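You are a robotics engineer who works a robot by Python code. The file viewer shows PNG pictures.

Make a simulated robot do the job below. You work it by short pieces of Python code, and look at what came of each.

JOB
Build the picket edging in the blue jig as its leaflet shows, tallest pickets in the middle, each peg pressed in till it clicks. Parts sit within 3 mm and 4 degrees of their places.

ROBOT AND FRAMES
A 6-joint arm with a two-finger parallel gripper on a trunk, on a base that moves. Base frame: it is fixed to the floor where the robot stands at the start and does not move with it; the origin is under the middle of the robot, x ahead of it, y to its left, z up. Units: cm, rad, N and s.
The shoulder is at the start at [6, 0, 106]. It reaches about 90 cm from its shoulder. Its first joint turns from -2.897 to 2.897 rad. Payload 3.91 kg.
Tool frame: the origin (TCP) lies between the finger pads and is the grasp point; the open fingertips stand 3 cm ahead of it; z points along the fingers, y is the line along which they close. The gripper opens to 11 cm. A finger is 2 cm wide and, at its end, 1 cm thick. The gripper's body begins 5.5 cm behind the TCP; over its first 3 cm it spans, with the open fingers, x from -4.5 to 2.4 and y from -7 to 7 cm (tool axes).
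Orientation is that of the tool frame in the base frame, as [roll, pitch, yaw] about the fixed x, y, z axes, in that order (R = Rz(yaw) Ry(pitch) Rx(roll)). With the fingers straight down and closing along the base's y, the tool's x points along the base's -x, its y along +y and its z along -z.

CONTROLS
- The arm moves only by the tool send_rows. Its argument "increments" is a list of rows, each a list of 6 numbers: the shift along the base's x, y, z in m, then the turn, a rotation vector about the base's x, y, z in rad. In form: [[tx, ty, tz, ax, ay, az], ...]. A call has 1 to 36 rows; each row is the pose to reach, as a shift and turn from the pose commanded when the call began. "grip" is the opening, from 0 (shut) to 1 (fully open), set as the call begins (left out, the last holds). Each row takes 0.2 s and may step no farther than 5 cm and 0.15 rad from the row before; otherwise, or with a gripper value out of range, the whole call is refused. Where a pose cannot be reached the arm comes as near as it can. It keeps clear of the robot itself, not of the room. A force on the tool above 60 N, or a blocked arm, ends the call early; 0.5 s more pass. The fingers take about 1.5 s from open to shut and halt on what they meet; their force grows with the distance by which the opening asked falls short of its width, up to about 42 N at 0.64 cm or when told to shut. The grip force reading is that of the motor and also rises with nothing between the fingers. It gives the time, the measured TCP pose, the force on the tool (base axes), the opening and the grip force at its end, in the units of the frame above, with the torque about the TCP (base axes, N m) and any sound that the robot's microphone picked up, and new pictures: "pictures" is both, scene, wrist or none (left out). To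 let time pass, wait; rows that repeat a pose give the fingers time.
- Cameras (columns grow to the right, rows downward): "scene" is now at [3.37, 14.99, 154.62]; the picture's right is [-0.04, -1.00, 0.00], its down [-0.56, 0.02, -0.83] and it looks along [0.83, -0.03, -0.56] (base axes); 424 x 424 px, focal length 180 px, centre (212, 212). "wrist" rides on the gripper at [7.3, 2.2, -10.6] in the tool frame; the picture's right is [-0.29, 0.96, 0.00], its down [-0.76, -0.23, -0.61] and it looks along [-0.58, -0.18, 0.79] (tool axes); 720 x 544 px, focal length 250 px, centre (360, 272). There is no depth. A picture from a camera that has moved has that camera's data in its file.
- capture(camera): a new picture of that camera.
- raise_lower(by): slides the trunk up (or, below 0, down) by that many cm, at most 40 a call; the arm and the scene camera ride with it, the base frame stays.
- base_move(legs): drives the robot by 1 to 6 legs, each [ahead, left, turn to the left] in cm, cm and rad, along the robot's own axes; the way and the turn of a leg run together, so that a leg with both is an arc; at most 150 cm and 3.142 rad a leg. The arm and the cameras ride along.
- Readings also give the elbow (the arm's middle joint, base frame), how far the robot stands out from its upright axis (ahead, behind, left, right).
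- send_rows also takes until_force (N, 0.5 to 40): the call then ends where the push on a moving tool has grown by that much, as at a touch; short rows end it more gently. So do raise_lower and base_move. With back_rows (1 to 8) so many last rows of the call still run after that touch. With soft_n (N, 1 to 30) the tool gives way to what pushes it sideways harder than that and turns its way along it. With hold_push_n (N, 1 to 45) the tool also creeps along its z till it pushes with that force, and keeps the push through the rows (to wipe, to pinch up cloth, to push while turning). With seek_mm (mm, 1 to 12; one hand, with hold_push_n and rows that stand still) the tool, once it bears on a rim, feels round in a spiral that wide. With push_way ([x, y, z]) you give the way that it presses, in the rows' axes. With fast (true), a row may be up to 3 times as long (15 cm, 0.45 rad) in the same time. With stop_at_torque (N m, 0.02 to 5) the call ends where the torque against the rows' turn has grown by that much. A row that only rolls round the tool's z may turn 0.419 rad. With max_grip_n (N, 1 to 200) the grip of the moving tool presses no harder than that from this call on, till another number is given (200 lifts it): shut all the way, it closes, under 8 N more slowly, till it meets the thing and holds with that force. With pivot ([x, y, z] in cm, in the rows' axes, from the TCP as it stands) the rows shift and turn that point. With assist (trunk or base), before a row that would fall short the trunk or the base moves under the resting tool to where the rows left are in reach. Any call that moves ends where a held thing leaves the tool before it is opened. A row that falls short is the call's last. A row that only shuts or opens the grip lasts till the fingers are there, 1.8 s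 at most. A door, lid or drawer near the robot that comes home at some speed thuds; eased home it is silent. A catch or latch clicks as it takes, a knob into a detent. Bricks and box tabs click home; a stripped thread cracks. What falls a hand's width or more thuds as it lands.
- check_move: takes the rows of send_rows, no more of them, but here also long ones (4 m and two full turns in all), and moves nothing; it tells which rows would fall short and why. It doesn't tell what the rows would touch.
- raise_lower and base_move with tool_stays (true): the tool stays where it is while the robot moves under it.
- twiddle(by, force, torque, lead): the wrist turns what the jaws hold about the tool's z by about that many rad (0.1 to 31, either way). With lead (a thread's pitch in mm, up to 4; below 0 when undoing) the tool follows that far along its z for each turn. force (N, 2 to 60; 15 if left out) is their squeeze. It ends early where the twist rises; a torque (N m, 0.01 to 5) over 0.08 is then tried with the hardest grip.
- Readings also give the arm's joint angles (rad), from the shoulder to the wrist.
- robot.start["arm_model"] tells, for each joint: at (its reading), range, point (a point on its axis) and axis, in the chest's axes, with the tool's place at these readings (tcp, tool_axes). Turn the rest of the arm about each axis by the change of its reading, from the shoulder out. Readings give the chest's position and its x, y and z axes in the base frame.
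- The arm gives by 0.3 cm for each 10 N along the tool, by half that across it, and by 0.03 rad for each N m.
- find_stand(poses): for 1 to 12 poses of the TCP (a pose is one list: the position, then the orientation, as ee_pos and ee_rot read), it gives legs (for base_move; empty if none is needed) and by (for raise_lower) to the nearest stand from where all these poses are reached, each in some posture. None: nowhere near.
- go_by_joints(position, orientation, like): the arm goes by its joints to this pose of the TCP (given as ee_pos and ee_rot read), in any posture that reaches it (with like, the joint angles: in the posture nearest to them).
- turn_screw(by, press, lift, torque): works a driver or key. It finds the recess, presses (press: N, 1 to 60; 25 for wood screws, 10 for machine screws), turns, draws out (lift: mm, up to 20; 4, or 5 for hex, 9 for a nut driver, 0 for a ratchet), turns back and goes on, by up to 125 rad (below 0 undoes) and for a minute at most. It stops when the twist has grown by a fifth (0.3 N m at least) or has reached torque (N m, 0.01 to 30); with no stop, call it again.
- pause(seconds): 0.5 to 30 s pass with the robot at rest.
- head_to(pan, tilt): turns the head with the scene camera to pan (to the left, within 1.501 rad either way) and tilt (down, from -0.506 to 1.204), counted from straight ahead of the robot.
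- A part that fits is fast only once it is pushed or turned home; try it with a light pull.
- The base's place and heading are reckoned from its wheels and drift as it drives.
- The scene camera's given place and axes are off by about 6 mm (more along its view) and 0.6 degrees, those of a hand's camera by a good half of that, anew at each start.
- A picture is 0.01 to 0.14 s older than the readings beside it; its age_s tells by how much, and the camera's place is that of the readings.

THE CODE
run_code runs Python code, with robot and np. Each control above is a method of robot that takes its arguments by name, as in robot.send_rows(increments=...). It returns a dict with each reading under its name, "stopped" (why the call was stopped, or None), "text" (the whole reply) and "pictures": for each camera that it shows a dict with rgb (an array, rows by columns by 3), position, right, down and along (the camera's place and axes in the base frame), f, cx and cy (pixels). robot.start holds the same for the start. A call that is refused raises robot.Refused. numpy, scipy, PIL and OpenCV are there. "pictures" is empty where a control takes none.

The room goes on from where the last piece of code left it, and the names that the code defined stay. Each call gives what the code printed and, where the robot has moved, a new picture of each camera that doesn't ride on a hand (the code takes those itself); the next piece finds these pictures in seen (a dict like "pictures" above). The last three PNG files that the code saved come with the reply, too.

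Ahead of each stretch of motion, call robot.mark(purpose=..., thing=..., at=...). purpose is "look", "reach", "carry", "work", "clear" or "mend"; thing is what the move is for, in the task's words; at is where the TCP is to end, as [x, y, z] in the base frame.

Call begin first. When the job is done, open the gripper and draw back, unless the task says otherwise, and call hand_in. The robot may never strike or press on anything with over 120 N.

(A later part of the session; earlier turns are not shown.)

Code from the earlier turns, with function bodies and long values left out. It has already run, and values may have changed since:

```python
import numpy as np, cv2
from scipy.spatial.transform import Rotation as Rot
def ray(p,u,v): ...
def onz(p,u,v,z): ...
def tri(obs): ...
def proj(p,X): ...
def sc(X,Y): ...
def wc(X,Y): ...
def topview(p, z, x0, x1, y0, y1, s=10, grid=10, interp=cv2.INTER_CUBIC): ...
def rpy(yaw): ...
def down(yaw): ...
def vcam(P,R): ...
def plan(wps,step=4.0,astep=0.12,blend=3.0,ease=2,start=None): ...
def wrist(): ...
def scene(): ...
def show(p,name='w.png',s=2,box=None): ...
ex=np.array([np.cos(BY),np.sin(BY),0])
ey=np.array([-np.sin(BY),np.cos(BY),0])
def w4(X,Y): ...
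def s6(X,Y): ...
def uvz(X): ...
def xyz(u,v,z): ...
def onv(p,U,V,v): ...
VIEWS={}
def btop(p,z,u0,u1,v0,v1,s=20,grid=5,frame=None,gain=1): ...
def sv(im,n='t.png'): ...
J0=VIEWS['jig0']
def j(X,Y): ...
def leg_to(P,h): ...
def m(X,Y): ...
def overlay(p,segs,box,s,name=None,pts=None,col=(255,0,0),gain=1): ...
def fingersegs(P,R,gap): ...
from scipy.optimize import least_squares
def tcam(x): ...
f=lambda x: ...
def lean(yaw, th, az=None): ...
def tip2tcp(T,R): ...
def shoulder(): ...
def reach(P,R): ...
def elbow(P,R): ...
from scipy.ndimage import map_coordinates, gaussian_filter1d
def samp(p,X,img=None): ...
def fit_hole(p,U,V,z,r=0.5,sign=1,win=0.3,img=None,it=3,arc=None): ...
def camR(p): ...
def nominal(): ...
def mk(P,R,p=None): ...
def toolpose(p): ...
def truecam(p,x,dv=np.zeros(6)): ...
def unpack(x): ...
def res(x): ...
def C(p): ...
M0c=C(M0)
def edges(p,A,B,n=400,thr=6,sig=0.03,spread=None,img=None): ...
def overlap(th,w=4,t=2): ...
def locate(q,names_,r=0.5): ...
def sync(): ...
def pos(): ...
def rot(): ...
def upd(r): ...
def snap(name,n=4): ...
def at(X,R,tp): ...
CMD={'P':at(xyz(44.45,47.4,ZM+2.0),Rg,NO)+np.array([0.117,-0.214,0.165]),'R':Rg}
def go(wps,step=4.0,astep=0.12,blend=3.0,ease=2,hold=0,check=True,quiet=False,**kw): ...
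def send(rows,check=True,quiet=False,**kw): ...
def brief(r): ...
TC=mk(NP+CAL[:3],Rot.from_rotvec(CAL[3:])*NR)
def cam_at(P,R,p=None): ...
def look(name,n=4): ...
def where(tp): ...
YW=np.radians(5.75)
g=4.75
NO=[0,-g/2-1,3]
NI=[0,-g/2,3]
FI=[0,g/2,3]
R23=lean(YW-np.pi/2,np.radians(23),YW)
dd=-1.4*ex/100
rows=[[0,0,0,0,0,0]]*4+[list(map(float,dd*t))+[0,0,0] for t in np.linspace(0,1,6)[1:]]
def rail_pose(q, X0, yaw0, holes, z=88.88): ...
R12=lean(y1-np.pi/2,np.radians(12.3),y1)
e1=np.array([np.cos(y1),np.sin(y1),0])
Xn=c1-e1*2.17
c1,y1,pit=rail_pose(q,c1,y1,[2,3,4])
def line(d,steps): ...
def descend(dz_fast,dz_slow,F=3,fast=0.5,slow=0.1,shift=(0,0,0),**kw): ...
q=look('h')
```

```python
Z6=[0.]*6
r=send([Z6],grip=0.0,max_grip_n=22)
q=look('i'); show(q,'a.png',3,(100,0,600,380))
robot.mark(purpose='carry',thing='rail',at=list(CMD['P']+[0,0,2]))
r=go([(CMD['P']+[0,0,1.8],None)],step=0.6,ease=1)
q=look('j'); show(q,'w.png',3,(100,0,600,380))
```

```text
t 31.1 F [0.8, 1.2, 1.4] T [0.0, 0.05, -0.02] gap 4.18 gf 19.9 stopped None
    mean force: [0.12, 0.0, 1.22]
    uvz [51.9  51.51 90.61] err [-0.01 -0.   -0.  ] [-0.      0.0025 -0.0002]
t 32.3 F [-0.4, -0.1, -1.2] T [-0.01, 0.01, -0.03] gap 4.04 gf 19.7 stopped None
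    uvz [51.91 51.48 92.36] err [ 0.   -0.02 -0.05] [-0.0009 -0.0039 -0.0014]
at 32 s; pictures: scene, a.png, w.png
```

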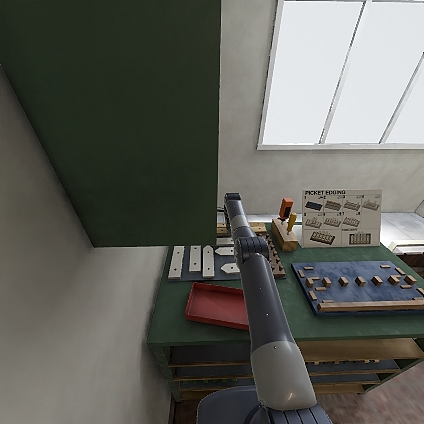

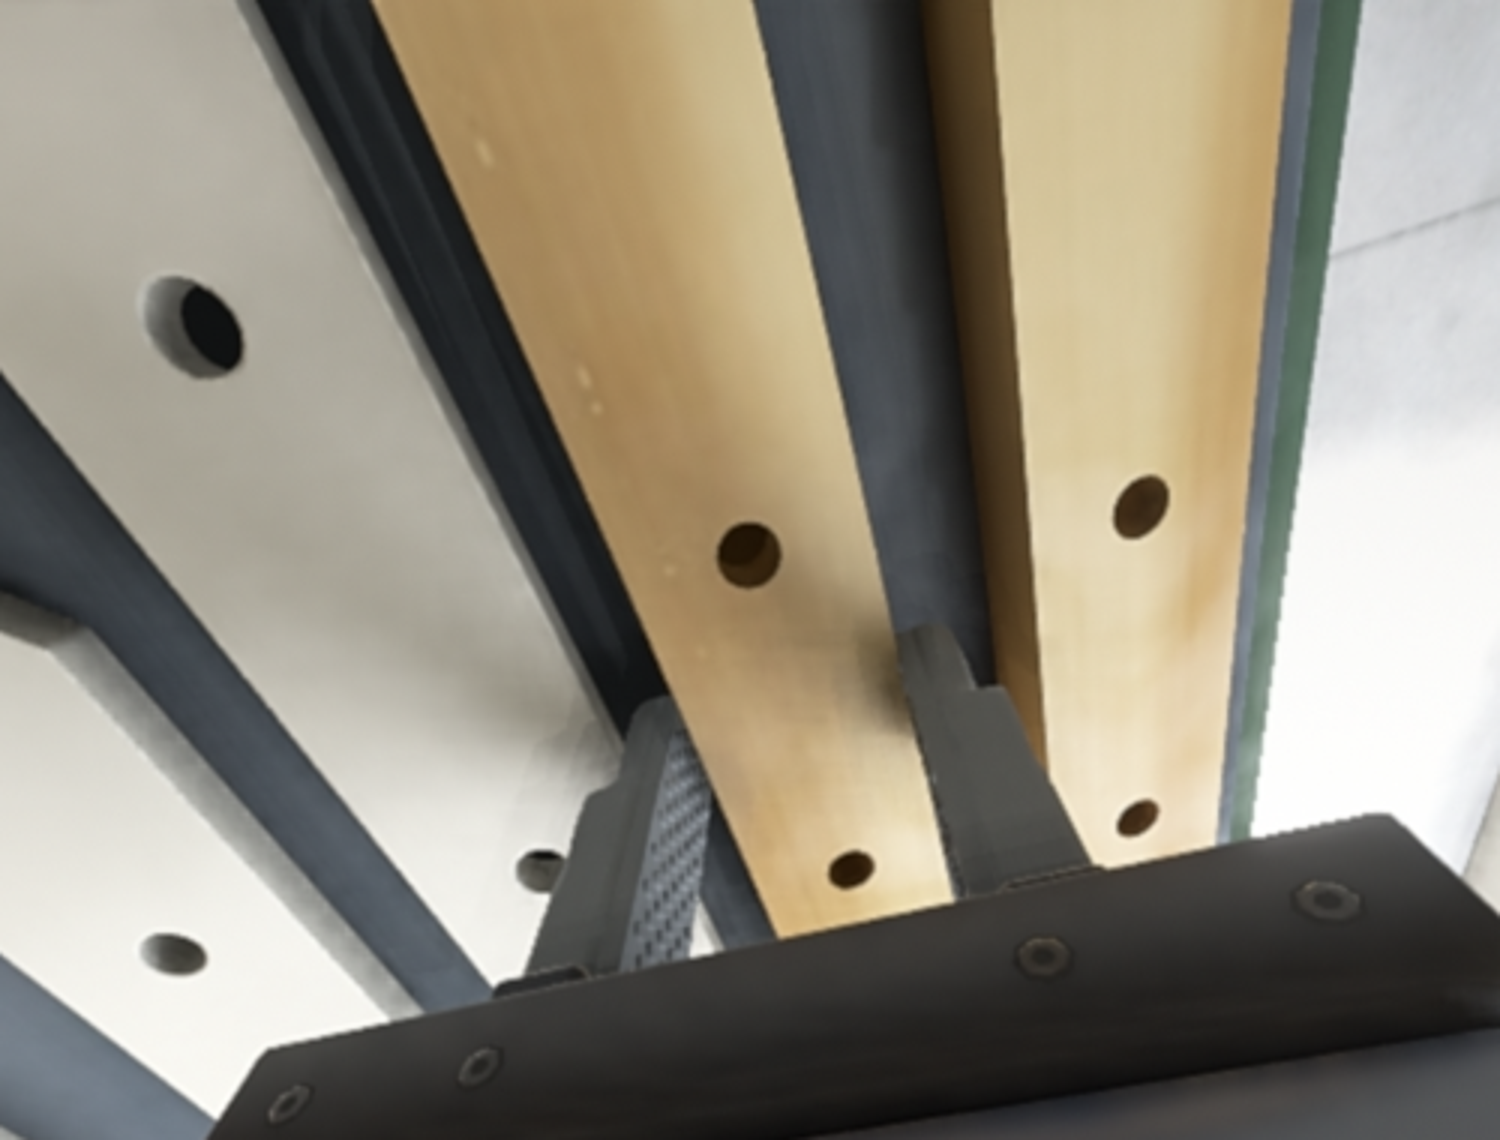

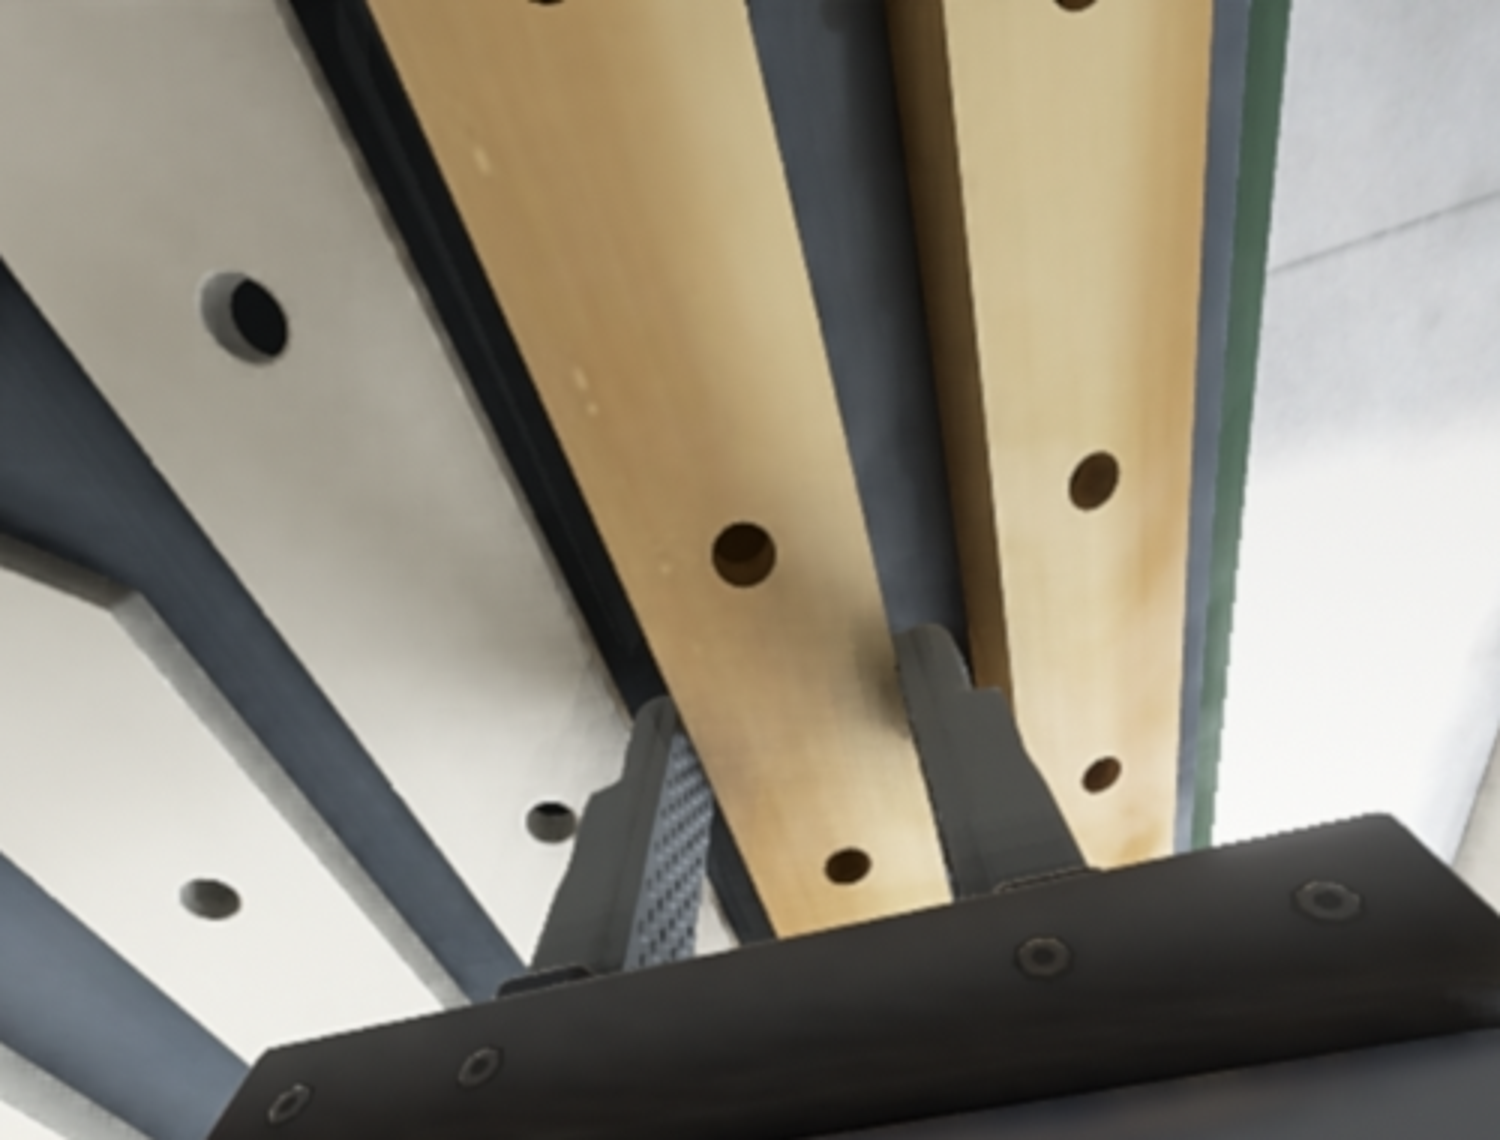

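```python
J0c=C(J0)
# gripper mask (fixed body + fingers by gap)
def gmask(gap):
    m_=np.zeros((544,720),np.uint8)
    cv2.fillPoly(m_,[np.int32([[0,544],[60,544],[140,420],[148,405],[185,343],[563,266],[630,328],[640,345],[720,440],[720,544]])],1)
    for s_ in (1,-1):
        y=s_*gap/2
        for (z0,z1,t) in [(-0.1,3.1,1.1),(-6,0.1,2.0),(-6,-3.5,2.9)]:
            X=np.array([[x,y+s_*dy,z] for x in(-1.1,1.1) for dy in(-0.1,t) for z in(z0,z1)])
            cv2.fillConvexPoly(m_,cv2.convexHull(np.round(proj(TC,X)).astype(np.int32)),1)
    return cv2.dilate(m_,np.ones((5,5),np.uint8))>0
def boxes(g):
    B=[]
    for k in range(-3,4): 
        w=g['pw'] if abs(k)<3 else g['pw3']; c=7*k if abs(k)<3 else np.sign(k)*g['p3']
        B.append((-g['pl'],g['pl'],c-w,c+w,g['zp'],g['zs']))
    for ra in(-5,5):
        for s_ in(-1,1):
            for t in(-1,1):
                a=sorted([ra+t*g['gi'],ra+t*g['go']]); b=sorted([s_*g['gb0'],s_*g['gb1']]); B.append((*a,*b,g['zp'],g['zg']))
            b=sorted([s_*g['ei'],s_*g['eo']]); B.append((ra-g['el'],ra+g['el'],*b,g['zp'],g['zg']))
    B.append((g['ba0'],g['ba1'],-g['bb'],g['bb'],g['zp'],g['zb']))
    B.append((g['pa0'],g['pa1'],-g['pb'],g['pb'],g['z0'],g['zp']))
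    return np.array(B)
def boxedges(B):
    E=[]
    for (a0,a1,b0,b1,z0,z1) in B:
        c=[(a0,b0),(a1,b0),(a1,b1),(a0,b1)]
        for i in range(4):
            p,q_=c[i],c[(i+1)%4]
            E.append([[*p,z1],[*q_,z1]]); E.append([[*p,z0],[*q_,z0]]); E.append([[*p,z0],[*p,z1]])
    return np.array(E)
def hidden(Xl,cam,B,eps=0.03):
    # Xl local pts, cam local position, B axis-aligned boxes
    d=cam-Xl; lo=B[:,[0,2,4]]+eps; hi=B[:,[1,3,5]]-eps
    with np.errstate(divide='ignore',invalid='ignore'):
        t0=(lo[None]-Xl[:,None])/d[:,None]; t1=(hi[None]-Xl[:,None])/d[:,None]
    tn=np.nanmax(np.minimum(t0,t1),2); tf=np.nanmin(np.maximum(t0,t1),2)
    return ((tn<tf)&(tf>0)&(tn<1)).any(1)
G=dict(pl=1.3,pw=0.9,pw3=0.9,p3=21,zp=0,zs=3.0,gi=2.1,go=3.1,gb0=15.5,gb1=19.5,zg=1.2,ei=21.1,eo=22.7,el=1.8,ba0=-10.7,ba1=-9.1,bb=22.6,zb=3.0,pa0=-11.5,pa1=11.5,pb=23.5,z0=-1.6)
def jig2w(X,jp): return Rot.from_euler('z',jp[3]).apply(np.reshape(X,(-1,3))).reshape(np.shape(X))+jp[:3]
def w2jig(X,jp): return Rot.from_euler('z',-jp[3]).apply(np.asarray(X)-jp[:3])
def jigsegs(q,jp,G,mask=None):
    B=boxes(G); E=boxedges(B); out=[]; cam=w2jig(q['position'],jp)
    for e in E:
        n=max(3,int(np.linalg.norm(e[1]-e[0])/0.3)); X=e[0]+(e[1]-e[0])*np.linspace(0,1,n)[:,None]; ok=~hidden(X,cam,B)
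        Xw=jig2w(X,jp); ok&=((Xw-q['position'])@q['along'])>1
        for i in range(n-1):
            if ok[i] and ok[i+1]: out.append(Xw[i:i+2])
    return out
JP0=np.r_[xyz(19.6,0.45,87.95),np.radians(5.4)]
overlay(J0c,jigsegs(J0c,JP0,G),(100,30,560,330),3.6,'w.png');
JP1=JP0+[0.41,0.115,0,0]
overlay(M0c,jigsegs(M0c,JP1,G),(0,0,260,260),4,'a.png');
```

```text
at 32 s; pictures: w.png, a.png
```

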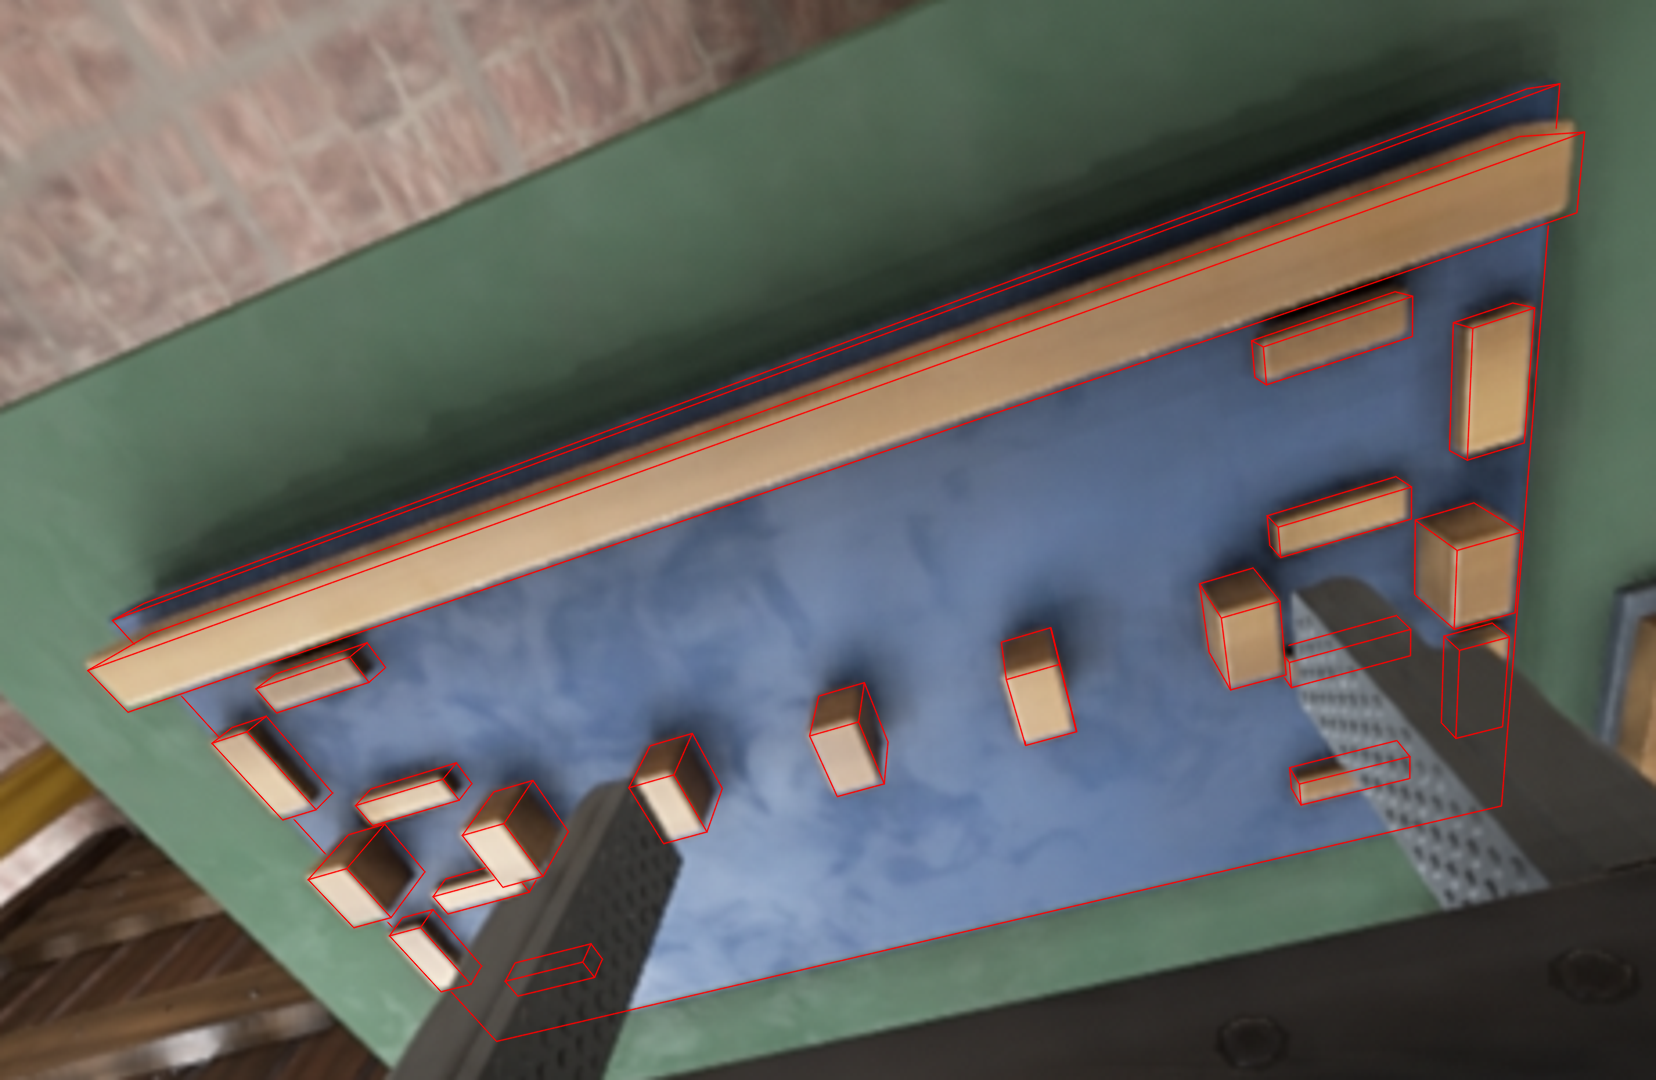

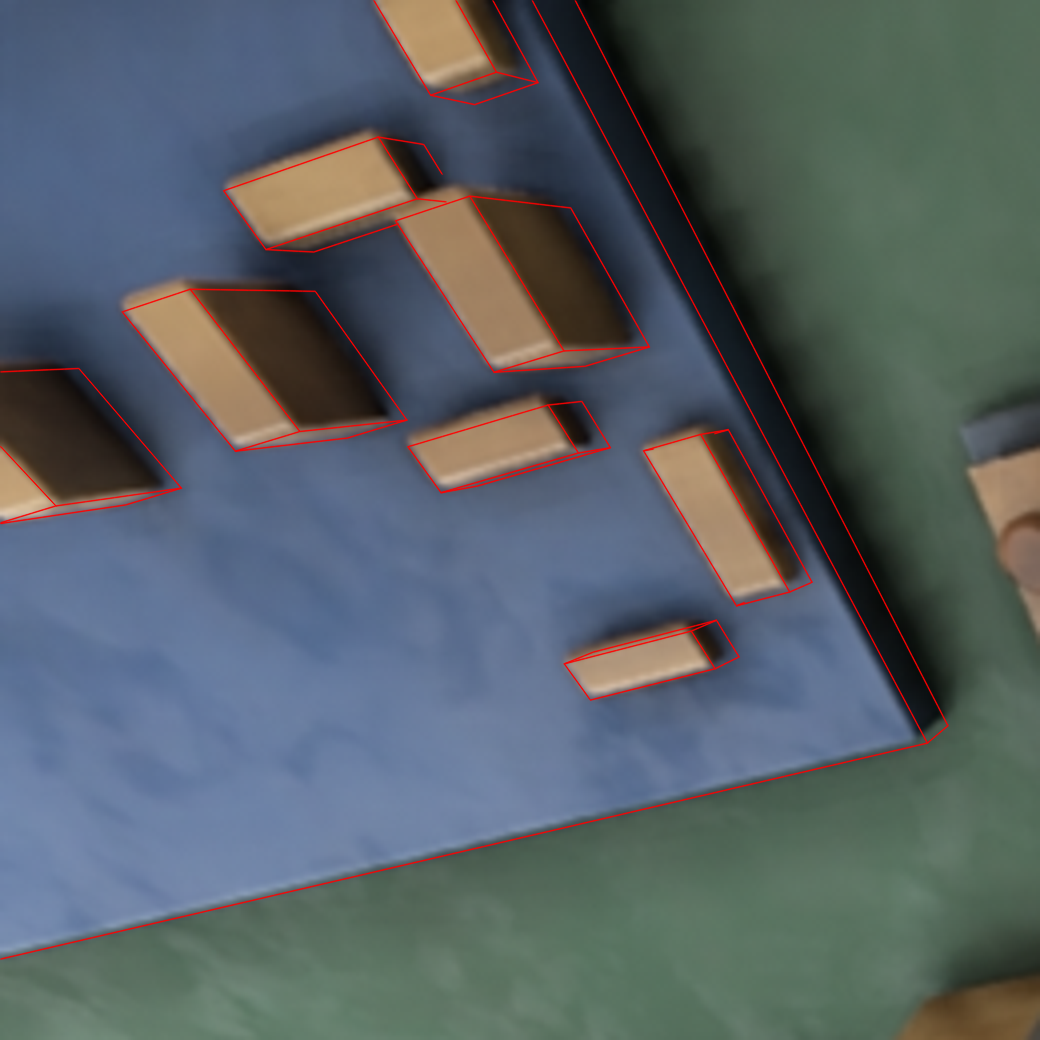

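```python
YJ=np.radians(5.4); Rv=down(YJ-np.pi/2)
wps=[(xyz(50.3,51.8,97.2),lean(np.radians(6.5)-np.pi/2,np.radians(11),np.radians(6.5))),(xyz(33,50.5,98.2),Rv),(xyz(26,32,98.2),Rv),(xyz(25.1,0.6,97.5),Rv)]
rows=plan(wps,3.2,0.1,3.5,3,start=(CMD['P'],CMD['R']))
for r_ in rows[::2]:
    P=CMD['P']+np.array(r_[:3])*100; R=Rot.from_rotvec(r_[3:])*CMD['R']; print(uvz(P).round(1),round(reach(P,R),1),uvz(elbow(P,R)).round(1))
robot.mark(purpose='carry',thing='rail',at=list(wps[-1][0]))
r=send(rows)
q=look('railB_hover'); show(q,'w.png',2.2,(0,0,720,400))
```

```text
[51.7 51.6 93.1] 69.7 [ 13.7  49.6 113.8]
[50.  51.7 96.2] 68.9 [ 12.6  49.7 118. ]
[44.7 51.4 97.5] 65.1 [  9.2  49.5 125.1]
[38.6 50.9 97.9] 60.5 [  5.7  49.2 129.8]
[33.2 49.5 98.2] 56.4 [  2.6  48.5 133. ]
[30.6 44.3 98.2] 54.1 [  0.9  46.3 134.4]
[28.5 38.5 98.2] 52.7 [ -0.4  43.9 135.2]
[26.5 32.8 98.2] 52.2 [ -1.4  41.4 135.5]
[25.8 26.7 98.1] 53.7 [ -1.3  38.7 134.6]
[25.7 20.6 97.9] 56.2 [ -0.7  35.7 133.1]
[25.5 14.4 97.8] 59.2 [-1.000e-01  3.240e+01  1.309e+02]
[25.3  8.3 97.7] 62.7 [  0.6  29.  127.8]
[25.2  2.9 97.6] 66.1 [  1.2  25.8 123.8]
[25.1  0.6 97.5] 67.7 [  1.5  24.4 121.4]
t 38.9 F [-0.5, -0.1, -2.0] T [0.0, 0.01, 0.0] gap 4.04 gf 19.4 stopped None
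    uvz [25.13  0.53 97.6 ] err [ 0.04 -0.06  0.1 ] [-0.0003  0.0038 -0.0001]
at 39 s; pictures: scene, w.png
```

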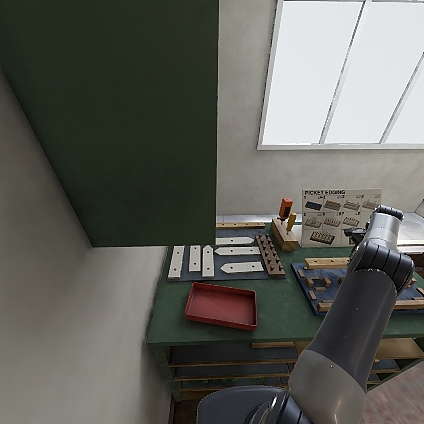

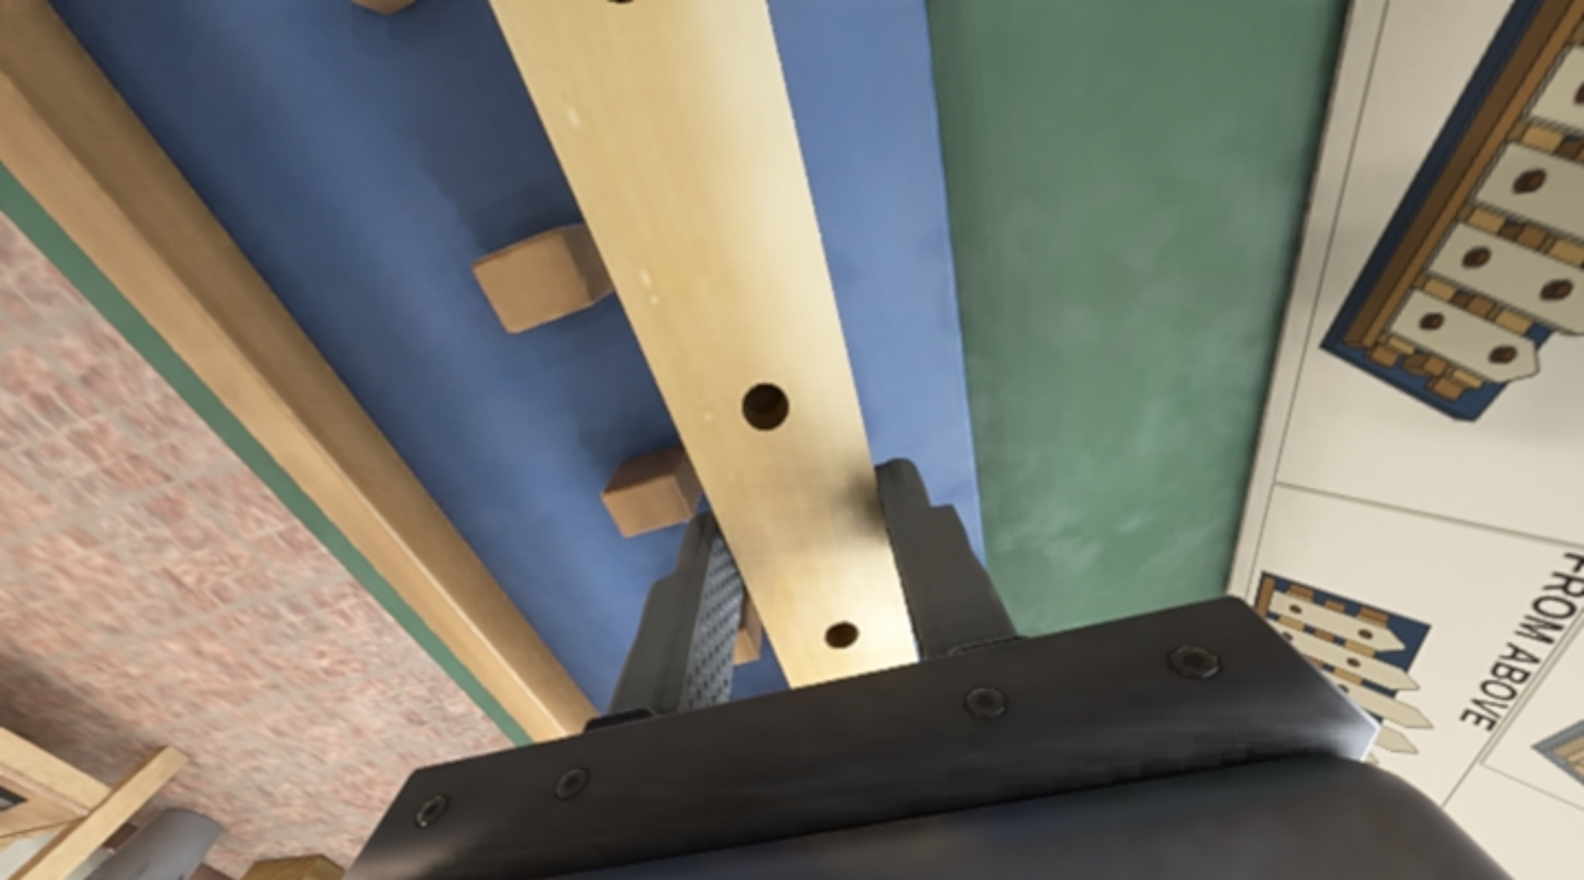

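```python
def lin(p): 
    if 'lin' not in p: p['lin']=(p['rgb'].astype('f4')/255)**1.0*255
    return p['lin']
def find_edges(p,uv,nrm,win,thr=4.0):
    s=np.arange(-win-2,win+2.01,0.25); Q=uv[:,None]+nrm[:,None]*s[None,:,None]-0.5
    tn=np.stack([-nrm[:,1],nrm[:,0]],1); im=lin(p); g=0
    for k in(-1,0,1):
        Qk=(Q+k*tn[:,None]).astype('f4'); g=g+cv2.remap(im,Qk[...,0],Qk[...,1],cv2.INTER_CUBIC,borderMode=cv2.BORDER_REPLICATE)/3
    d=np.linalg.norm(gaussian_filter1d(g,2.0,axis=1,order=1),axis=2)*4
    pk=np.zeros_like(d,bool); pk[:,1:-1]=(d[:,1:-1]>=d[:,:-2])&(d[:,1:-1]>d[:,2:])
    sc_=d*pk*(np.abs(s)<=win)*np.exp(-0.5*(s/(0.7*win))**2); i=np.clip(sc_.argmax(1),1,len(s)-2); r_=np.arange(len(i))
    a,b,c_=d[r_,i-1],d[r_,i],d[r_,i+1]; off=s[i]+0.25*np.clip(0.5*(a-c_)/(a-2*b+c_-1e-9),-1,1)
    return off,b*(sc_.max(1)>0)*(b>thr)
def inimg(uv,mask,m=3):
    ok=(uv[:,0]>m)&(uv[:,0]<720-m)&(uv[:,1]>m)&(uv[:,1]<544-m)
    ii=np.clip(uv.astype(int),0,[719,543]); return ok&~mask[ii[:,1],ii[:,0]]
def samples(E,ds=0.25,end=0.2):
    idx=[];tt=[]
    for i,e in enumerate(E):
        L_=np.linalg.norm(e[1]-e[0])
        if L_<2*end+0.05: continue
        n=max(2,int((L_-2*end)/(ds if L_<10 else 2*ds))); idx+=[i]*n; tt+=list(np.linspace(end/L_,1-end/L_,n))
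    return np.array(idx),np.array(tt)
def corr(p,X,Tn,mask,win,thr=4.0):
    front=((X-p['position'])@p['along'])>1
    uv=proj(p,X); t=proj(p,X+0.01*Tn)-uv; t/=np.linalg.norm(t,axis=1,keepdims=True)+1e-12; n=np.stack([-t[:,1],t[:,0]],1)
    ok=front&inimg(uv,mask); k=np.where(ok)[0]
    if len(k)==0: return k,np.zeros((0,2)),np.zeros((0,2)),np.zeros(0)
    off,st=find_edges(p,uv[k],n[k],win,thr); g_=st>0; k=k[g_]
    return k,uv[k]+n[k]*off[g_,None],n[k],np.clip(st[g_]/15,0.3,1)
def pose6(x,X): return Rot.from_rotvec([x[4],x[5],0]).apply(Rot.from_euler('z',x[3]).apply(X))+x[:3]
def inv6(x,X): return Rot.from_euler('z',-x[3]).apply(Rot.from_rotvec([x[4],x[5],0]).inv().apply(np.asarray(X)-x[:3]))
def polymask(q,X,dil=7):
    m_=np.zeros((544,720),np.uint8); X=np.array(X); 
    n=40; Xs=np.concatenate([X[i]+(X[j_]-X[i])*np.linspace(0,1,n)[:,None] for i in range(len(X)) for j_ in range(i)])
    Xs=Xs[((Xs-q['position'])@q['along'])>1.5]
    cv2.fillConvexPoly(m_,cv2.convexHull(np.round(np.clip(proj(q,Xs),-5000,5000)).astype(np.int32)),1)
    return cv2.dilate(m_,np.ones((dil,dil),np.uint8))>0
# rail model (local: a across, b along, z=0 top)
def circ(c,r,n=20):
    an=np.linspace(0,2*np.pi,n,endpoint=False); return np.array(c)+r*np.stack([np.cos(an),np.sin(an),0*an],1),np.stack([-np.sin(an),np.cos(an),0*an],1)
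def rail_pts(cam):
    B=np.array([[-2,2,-21,21,-2,0.]]); E=boxedges(B); i,t=samples(E,0.15); X=E[i,0]+(E[i,1]-E[i,0])*t[:,None]; Tn=E[i,1]-E[i,0]; Tn/=np.linalg.norm(Tn,axis=1,keepdims=True)
    ok=~hidden(X,cam,B,0.01); X,Tn=X[ok],Tn[ok]; kind=np.zeros(len(X))
    for k in range(6):
        a,b=circ([0,(k-2.5)*7,0],0.5); X=np.r_[X,a];Tn=np.r_[Tn,b]; kind=np.r_[kind,np.ones(len(a))]
    return X,Tn,kind
def fit_obj(q,x0,ptsf,mask,sig,wins=(6,4,2.5,2),verbose=True,extra=None):
    x=np.array(x0,float); x0=np.array(x0,float)
    for win in wins:
        Xl,Tl,kind=ptsf(inv6(x,q['position'])); Xw=pose6(x,Xl); Tw=pose6(x,Xl+Tl)-Xw
        k,uv,n,w=corr(q,Xw,Tw,mask,win)
        def f(y):
            r_=((proj(q,pose6(y,Xl[k]))-uv)*n).sum(1)*w/0.3
            r_=np.sign(r_)*np.sqrt(2*np.log1p(r_**2/2))
            return np.r_[r_*0.5,(y-x0)/sig] if extra is None else np.r_[r_*0.5,(y-x0)/sig,extra(y)]
        s=least_squares(f,x,x_scale=np.minimum(sig,[.1,.1,.1,.01,.01,.01])); x=s.x
    e=((proj(q,pose6(x,Xl[k]))-uv)*n).sum(1); sd=np.sqrt(np.diag(np.linalg.inv(s.jac.T@s.jac)))
    if verbose: print('  fit',uvz(x[:3]).round(3),'yaw',np.degrees(x[3]).round(2),'tilt',np.degrees(x[4:]).round(2),'n',len(k),'med',np.median(np.abs(e)).round(2),'sd',sd[:3].round(3),np.degrees(sd[3:]).round(2))
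    return x
HB=q; mk_=gmask(4.04)
xr=fit_obj(HB,np.r_[CMD['P']+[0,0,-2.15],YJ,0,0],rail_pts,mk_,np.array([.3,.3,.3,.02,.03,.1]))
def railsegs(x): 
    B=np.array([[-2,2,-21,21,-2,0.]]); out=[]
    for e in boxedges(B): out.append(pose6(x,e[0]+(e[1]-e[0])*np.linspace(0,1,30)[:,None]))
    for k in range(6): a,_=circ([0,(k-2.5)*7,0],0.5,24); out.append(pose6(x,np.r_[a,a[:1]]))
    return out
def vis(q,segs): return [s_[((s_-q['position'])@q['along'])>1.5] for s_ in segs if (((s_-q['position'])@q['along'])>1.5).sum()>1]
railm=polymask(HB,pose6(xr,np.array([[a,b,z] for a in(-2,2) for b in(-21,21) for z in(-2,0)])))
# joint jig fit
GK=[k for k in G if k not in('zp','z0')]
JV=[(J0c,gmask(11.01),np.r_[JP0,0,0]),(M0c,gmask(11.01),np.r_[JP1+[-0.15,0,0,0],0,0]),(HB,mk_|railm,np.r_[JP1+[-0.1,0,0,0],0,0])]
def fit_jig(JV,G,wins=(5,4,3,2,2)):
    xs=[v[2].copy() for v in JV]; gv=np.array([G[k] for k in GK]); g0=gv.copy()
    for win in wins:
        Gc=dict(G,**dict(zip(GK,gv))); B=boxes(Gc); E=boxedges(B); i,t=samples(E); X=E[i,0]+(E[i,1]-E[i,0])*t[:,None]; Tn=E[i,1]-E[i,0]; Tn/=np.linalg.norm(Tn,axis=1,keepdims=True)
        cs=[]
        for (q,mask,_),x in zip(JV,xs):
            vis_=np.where(~hidden(X,inv6(x,q['position']),B,0.01)&(X[:,2]>-0.5))[0]; Xw=pose6(x,X[vis_]); k,uv,n,w=corr(q,Xw,pose6(x,X[vis_]+Tn[vis_])-Xw,mask,win); cs.append((vis_[k],uv,n,w))
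        def f(y):
            gv=y[:len(GK)]; E=boxedges(boxes(dict(G,**dict(zip(GK,gv))))); X=E[i,0]+(E[i,1]-E[i,0])*t[:,None]; out=[(gv-g0)/0.3]
            for m_,((q,mask,x0),(k,uv,n,w)) in enumerate(zip(JV,cs)):
                x=y[len(GK)+6*m_:][:6]; r_=((proj(q,pose6(x,X[k]))-uv)*n).sum(1)*w/0.3
                out+= [0.5*np.sign(r_)*np.sqrt(2*np.log1p(r_**2/2)),(x-x0)/[.5,.5,.3,.02,.004,.004]]
            return np.concatenate(out)
        s=least_squares(f,np.r_[gv,np.concatenate(xs)],x_scale='jac',max_nfev=15); gv=s.x[:len(GK)]; xs=list(s.x[len(GK):].reshape(-1,6))
    return dict(G,**dict(zip(GK,gv))),xs
G2,xs=fit_jig(JV,G); print({k:round(float(v),2) for k,v in G2.items()})
for x in xs: print(uvz(x[:3]).round(2),np.degrees(x[3:]).round(2))
def jigsegs6(q,x,G):
    B=boxes(G); E=boxedges(B); out=[]; cam=inv6(x,q['position'])
    for e in E:
        n=max(3,int(np.linalg.norm(e[1]-e[0])/0.3)); X=e[0]+(e[1]-e[0])*np.linspace(0,1,n)[:,None]; ok=~hidden(X,cam,B)
        Xw=pose6(x,X); ok&=((Xw-q['position'])@q['along'])>1
        for i in range(n-1):
            if ok[i] and ok[i+1]: out.append(Xw[i:i+2])
    return out
overlay(HB,jigsegs6(HB,xs[2],G2)+vis(HB,railsegs(xr)),(0,0,500,350),3.2,'w.png');
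overlay(J0c,jigsegs6(J0c,xs[0],G2),(100,30,560,330),3.6,'a.png');
```

```text
fit [25.194  0.602 95.519] yaw 5.53 tilt [-0.57  7.  ] n 103 med 0.11 sd [0.008 0.012 0.02 ] [0.06 0.24 1.59]
{'pl': 1.34, 'pw': 0.86, 'pw3': 0.87, 'p3': 21.0, 'zp': 0.0, 'zs': 2.71, 'gi': 2.1, 'go': 3.16, 'gb0': 15.56, 'gb1': 19.42, 'zg': 0.91, 'ei': 21.1, 'eo': 22.74, 'el': 1.75, 'ba0': -10.88, 'ba1': -9.09, 'bb': 22.49, 'zb': 2.58, 'pa0': -11.7, 'pa1': 11.44, 'pb': 23.47, 'z0': -1.6}
[19.48  0.36 88.2 ] [ 5.41 -0.02  0.42]
[19.91  0.44 88.11] [ 5.45  0.14 -0.08]
[19.59  0.54 88.14] [5.37 0.06 0.14]
at 39 s; pictures: w.png, a.png
```

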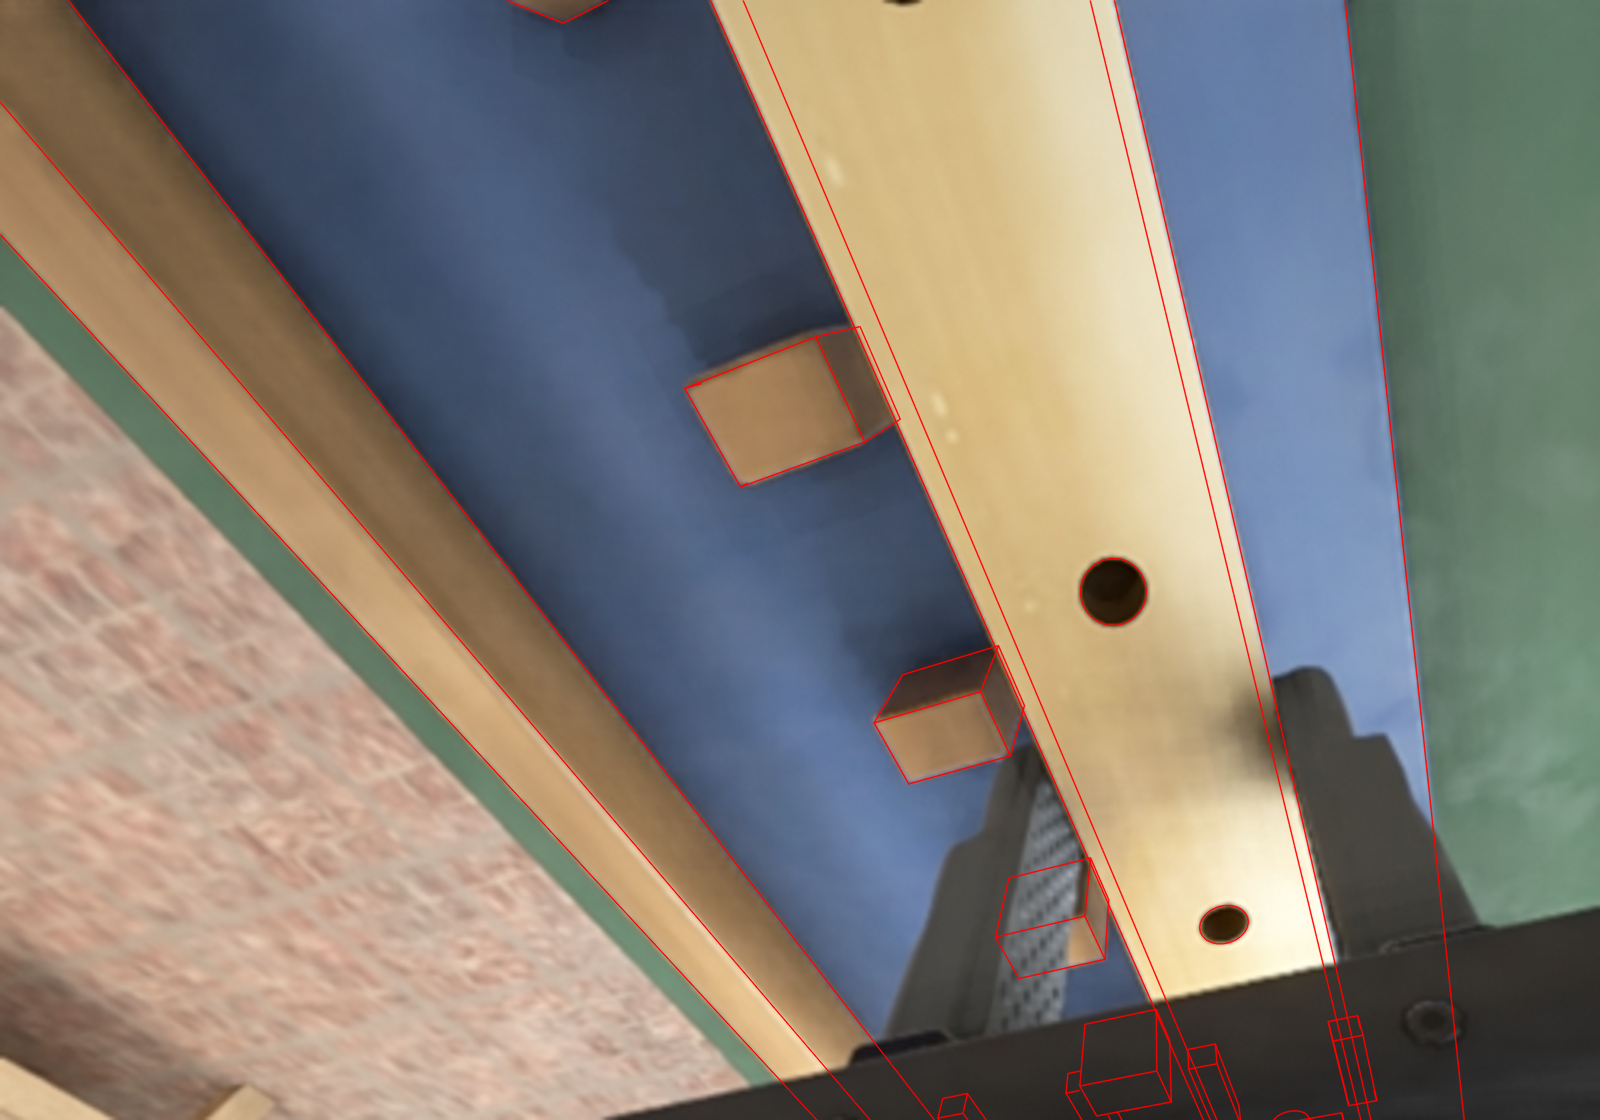

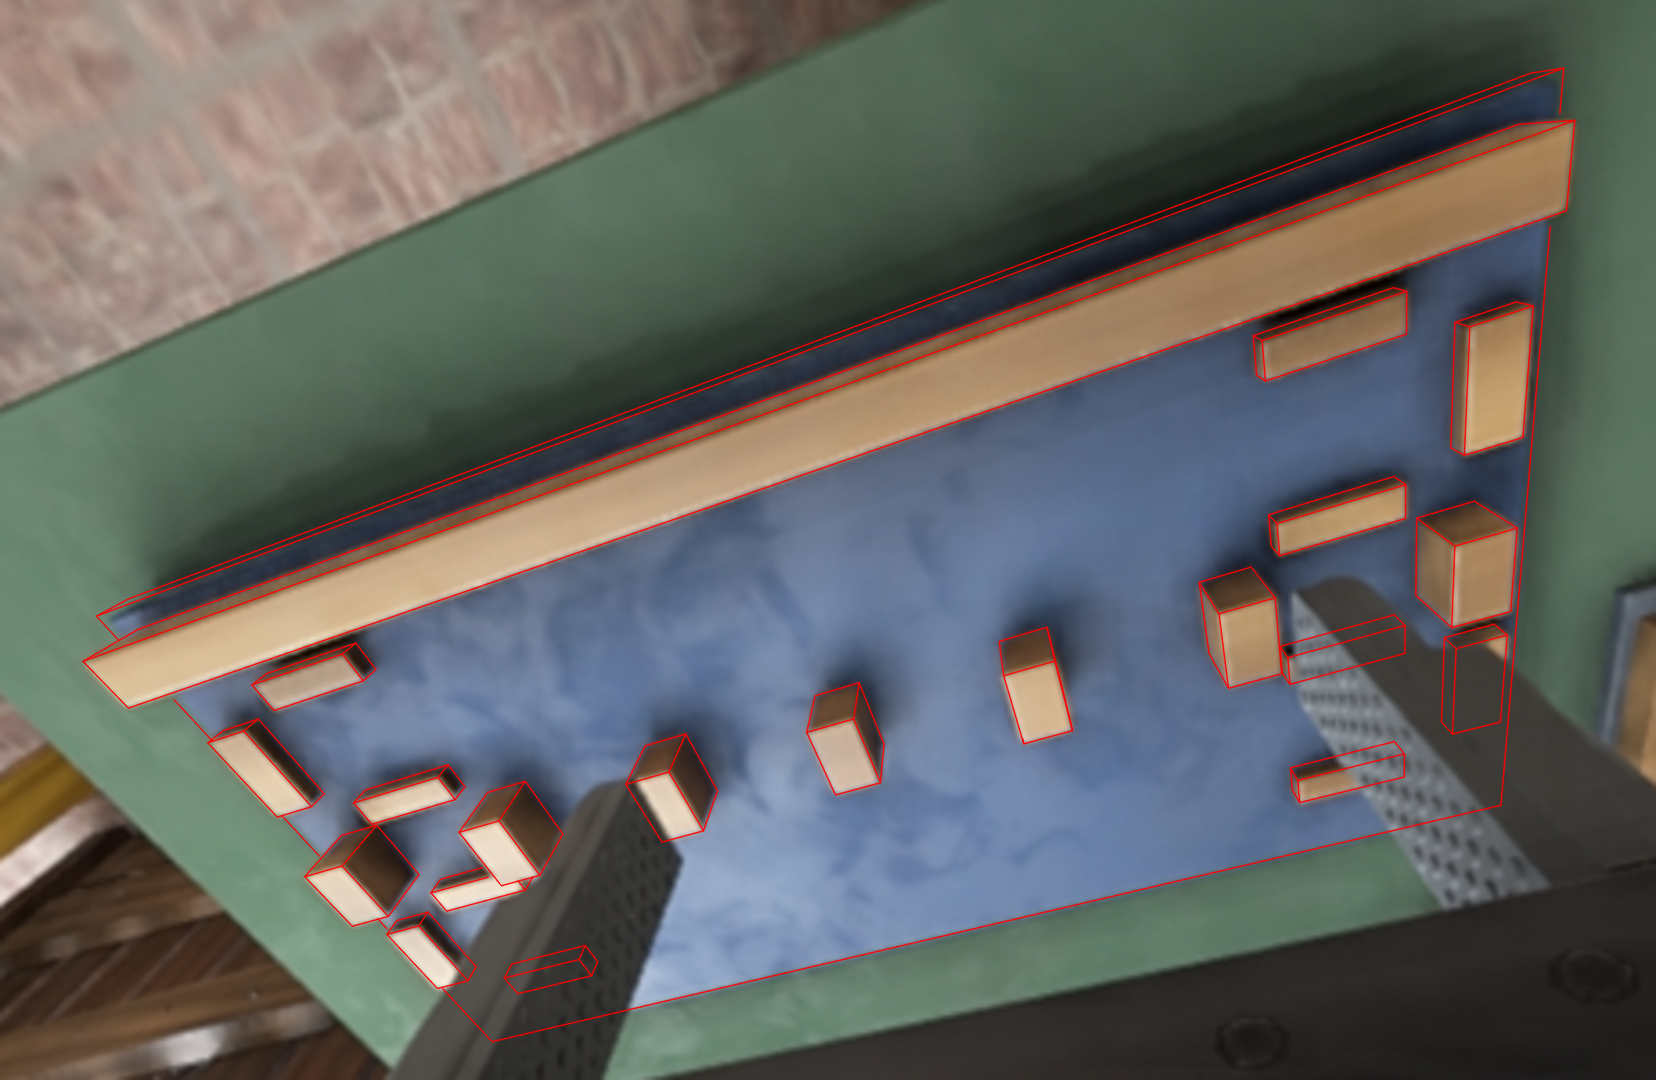

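```python
G=G2
ims=[]
for nm,gap,x0 in [('i',4.18,None),('j',4.04,None),('railB_hover',4.04,None)]:
    p=VIEWS[nm]; qq=cam_at(xyz(25.1,0.6,97.5),Rv,p)   # same tool pose for all: in-hand comparison
    x=fit_obj(qq,xr,rail_pts,gmask(gap),np.array([.3,.3,.3,.02,.03,.1]))
    segs=[]
    a,_=circ([0,3.5,0],0.5,30); segs.append(pose6(x,np.r_[a,a[:1]]))
    ims.append(overlay(qq,segs,(332,168,364,200),16,gain=3.5,pts=[pose6(np.r_[x[:5],np.radians(t)],[0,3.5,-1.5]) for t in (0,6,12.3)]))
sv(np.hstack(ims),'w.png')
```

```text
fit [25.277  0.618 95.675] yaw 5.33 tilt [-0.96 11.69] n 102 med 0.1 sd [0.009 0.014 0.022] [0.06 0.17 1.66]
  fit [25.198  0.608 95.532] yaw 5.52 tilt [-0.66  8.27] n 103 med 0.11 sd [0.008 0.013 0.019] [0.06 0.21 1.64]
  fit [25.196  0.601 95.518] yaw 5.53 tilt [-0.65  7.68] n 103 med 0.1 sd [0.008 0.012 0.019] [0.06 0.22 1.62]
at 39 s; pictures: w.png
```

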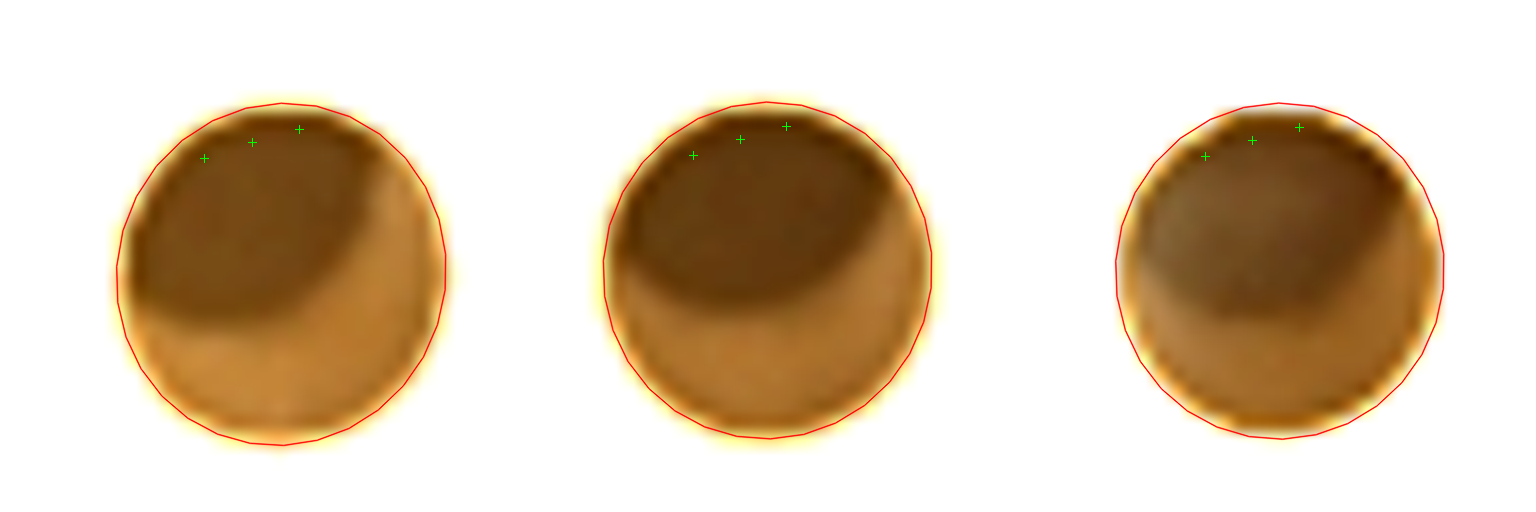

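```python
def R6(x): return Rot.from_rotvec([x[4],x[5],0])*Rot.from_euler('z',x[3])
def inhand(x,q):
    P,R=q['ee']; return R.inv().apply(x[:3]-P),R.inv()*R6(x)
def tool_for(h,X,Robj):
    R=Robj*h[1].inv(); return np.array(X)-R.apply(h[0]),R
def obj6(h,P=None,R=None):
    P=CMD['P'] if P is None else P; R=CMD['R'] if R is None else R
    Ro=R*h[1]; zax=Ro.apply([0,0,1]); tv=np.cross([0,0,1],zax); tv=tv/ (np.linalg.norm(tv)+1e-12)*np.arccos(np.clip(zax[2],-1,1))
    yaw=(Rot.from_rotvec(tv).inv()*Ro).as_rotvec()[2]; return np.r_[P+R.apply(h[0]),yaw,tv[:2]]
def jig_pts_f(extra=None,zmin=-0.5):
    B=boxes(G); E=boxedges(B); i,t=samples(E); X=E[i,0]+(E[i,1]-E[i,0])*t[:,None]; Tn=E[i,1]-E[i,0]; Tn/=np.linalg.norm(Tn,axis=1,keepdims=True)
    keep=(X[:,2]>zmin)&(X[:,0]>-11.2); X,Tn=X[keep],Tn[keep]
    Bo=B if extra is None else np.r_[B,extra]
    def f(cam):
        ok=~hidden(X,cam,B,0.01)
        if extra is not None: ok&=~hidden(X,cam,np.array(extra),-0.15)
        return X[ok],Tn[ok],np.zeros(ok.sum())
    return f
JX=xs[2].copy()
# roll about the rail's own axis = 7 deg, no pitch
xr2=xr.copy(); xr2[4:]=np.radians(7)*np.array([-np.sin(YJ),np.cos(YJ)])
H=inhand(xr2,HB)
def jig_target(a,b,z,JX): return pose6(np.r_[JX[:4],0,0],np.array([a,b,z],float)),Rot.from_euler('z',JX[3])
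P,R=tool_for(H,*jig_target(5,0,2+1.45,JX)); print(uvz(P),reach(P,R))
robot.mark(purpose='carry',thing='rail',at=list(P-[0,0,1.45]))
r=go([(P,R)],step=1.5,astep=0.05,ease=1,hold=1)
def measure_rail(q,H,JX,extra=None,gap=4.04):
    mk_=gmask(gap); x=fit_obj(q,obj6(H),rail_pts,mk_,np.array([.3,.3,.3,.02,.01,.02]))
    rm=polymask(q,pose6(x,np.array([[a,b,z] for a in(-2,2) for b in(-21,21) for z in(-2,0)])))
    J=fit_obj(q,JX,jig_pts_f(extra),mk_|rm,np.array([.4,.4,.2,.01,.003,.003]))
    print('  rail in jig: top centre',inv6(J,x[:3]).round(3),'bottom',inv6(J,pose6(x,np.array([0,0,-2.]))).round(3),'dyaw',np.degrees(x[3]-J[3]).round(2))
    overlay(q,jigsegs6(q,J,G)+vis(q,railsegs(x)),(0,0,500,350),3,'w.png')
    return x,J
q=look('railB_low'); xr,JX=measure_rail(q,H,JX)
```

```text
[24.25091159  0.58226391 93.54019515] 64.8048401524304
t 40.2 F [0.1, 0.6, -2.1] T [0.01, -0.01, 0.03] gap 4.04 gf 19.6 stopped None
    uvz [24.3   0.66 93.5 ] err [ 0.04  0.08 -0.04] [-0.0012  0.0026 -0.0038]
  fit [24.584  0.593 91.601] yaw 5.37 tilt [0.06 0.42] n 103 med 0.12 sd [0.007 0.012 0.02 ] [0.06 0.18 0.94]
  fit [19.599  0.403 88.221] yaw 5.62 tilt [-0.03  0.35] n 203 med 0.2 sd [0.007 0.006 0.008] [0.06 0.08 0.05]
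  rail in jig: top centre [4.966 0.119 3.411] bottom [4.964 0.123 1.411] dyaw -0.25
at 40 s; pictures: scene, w.png
```

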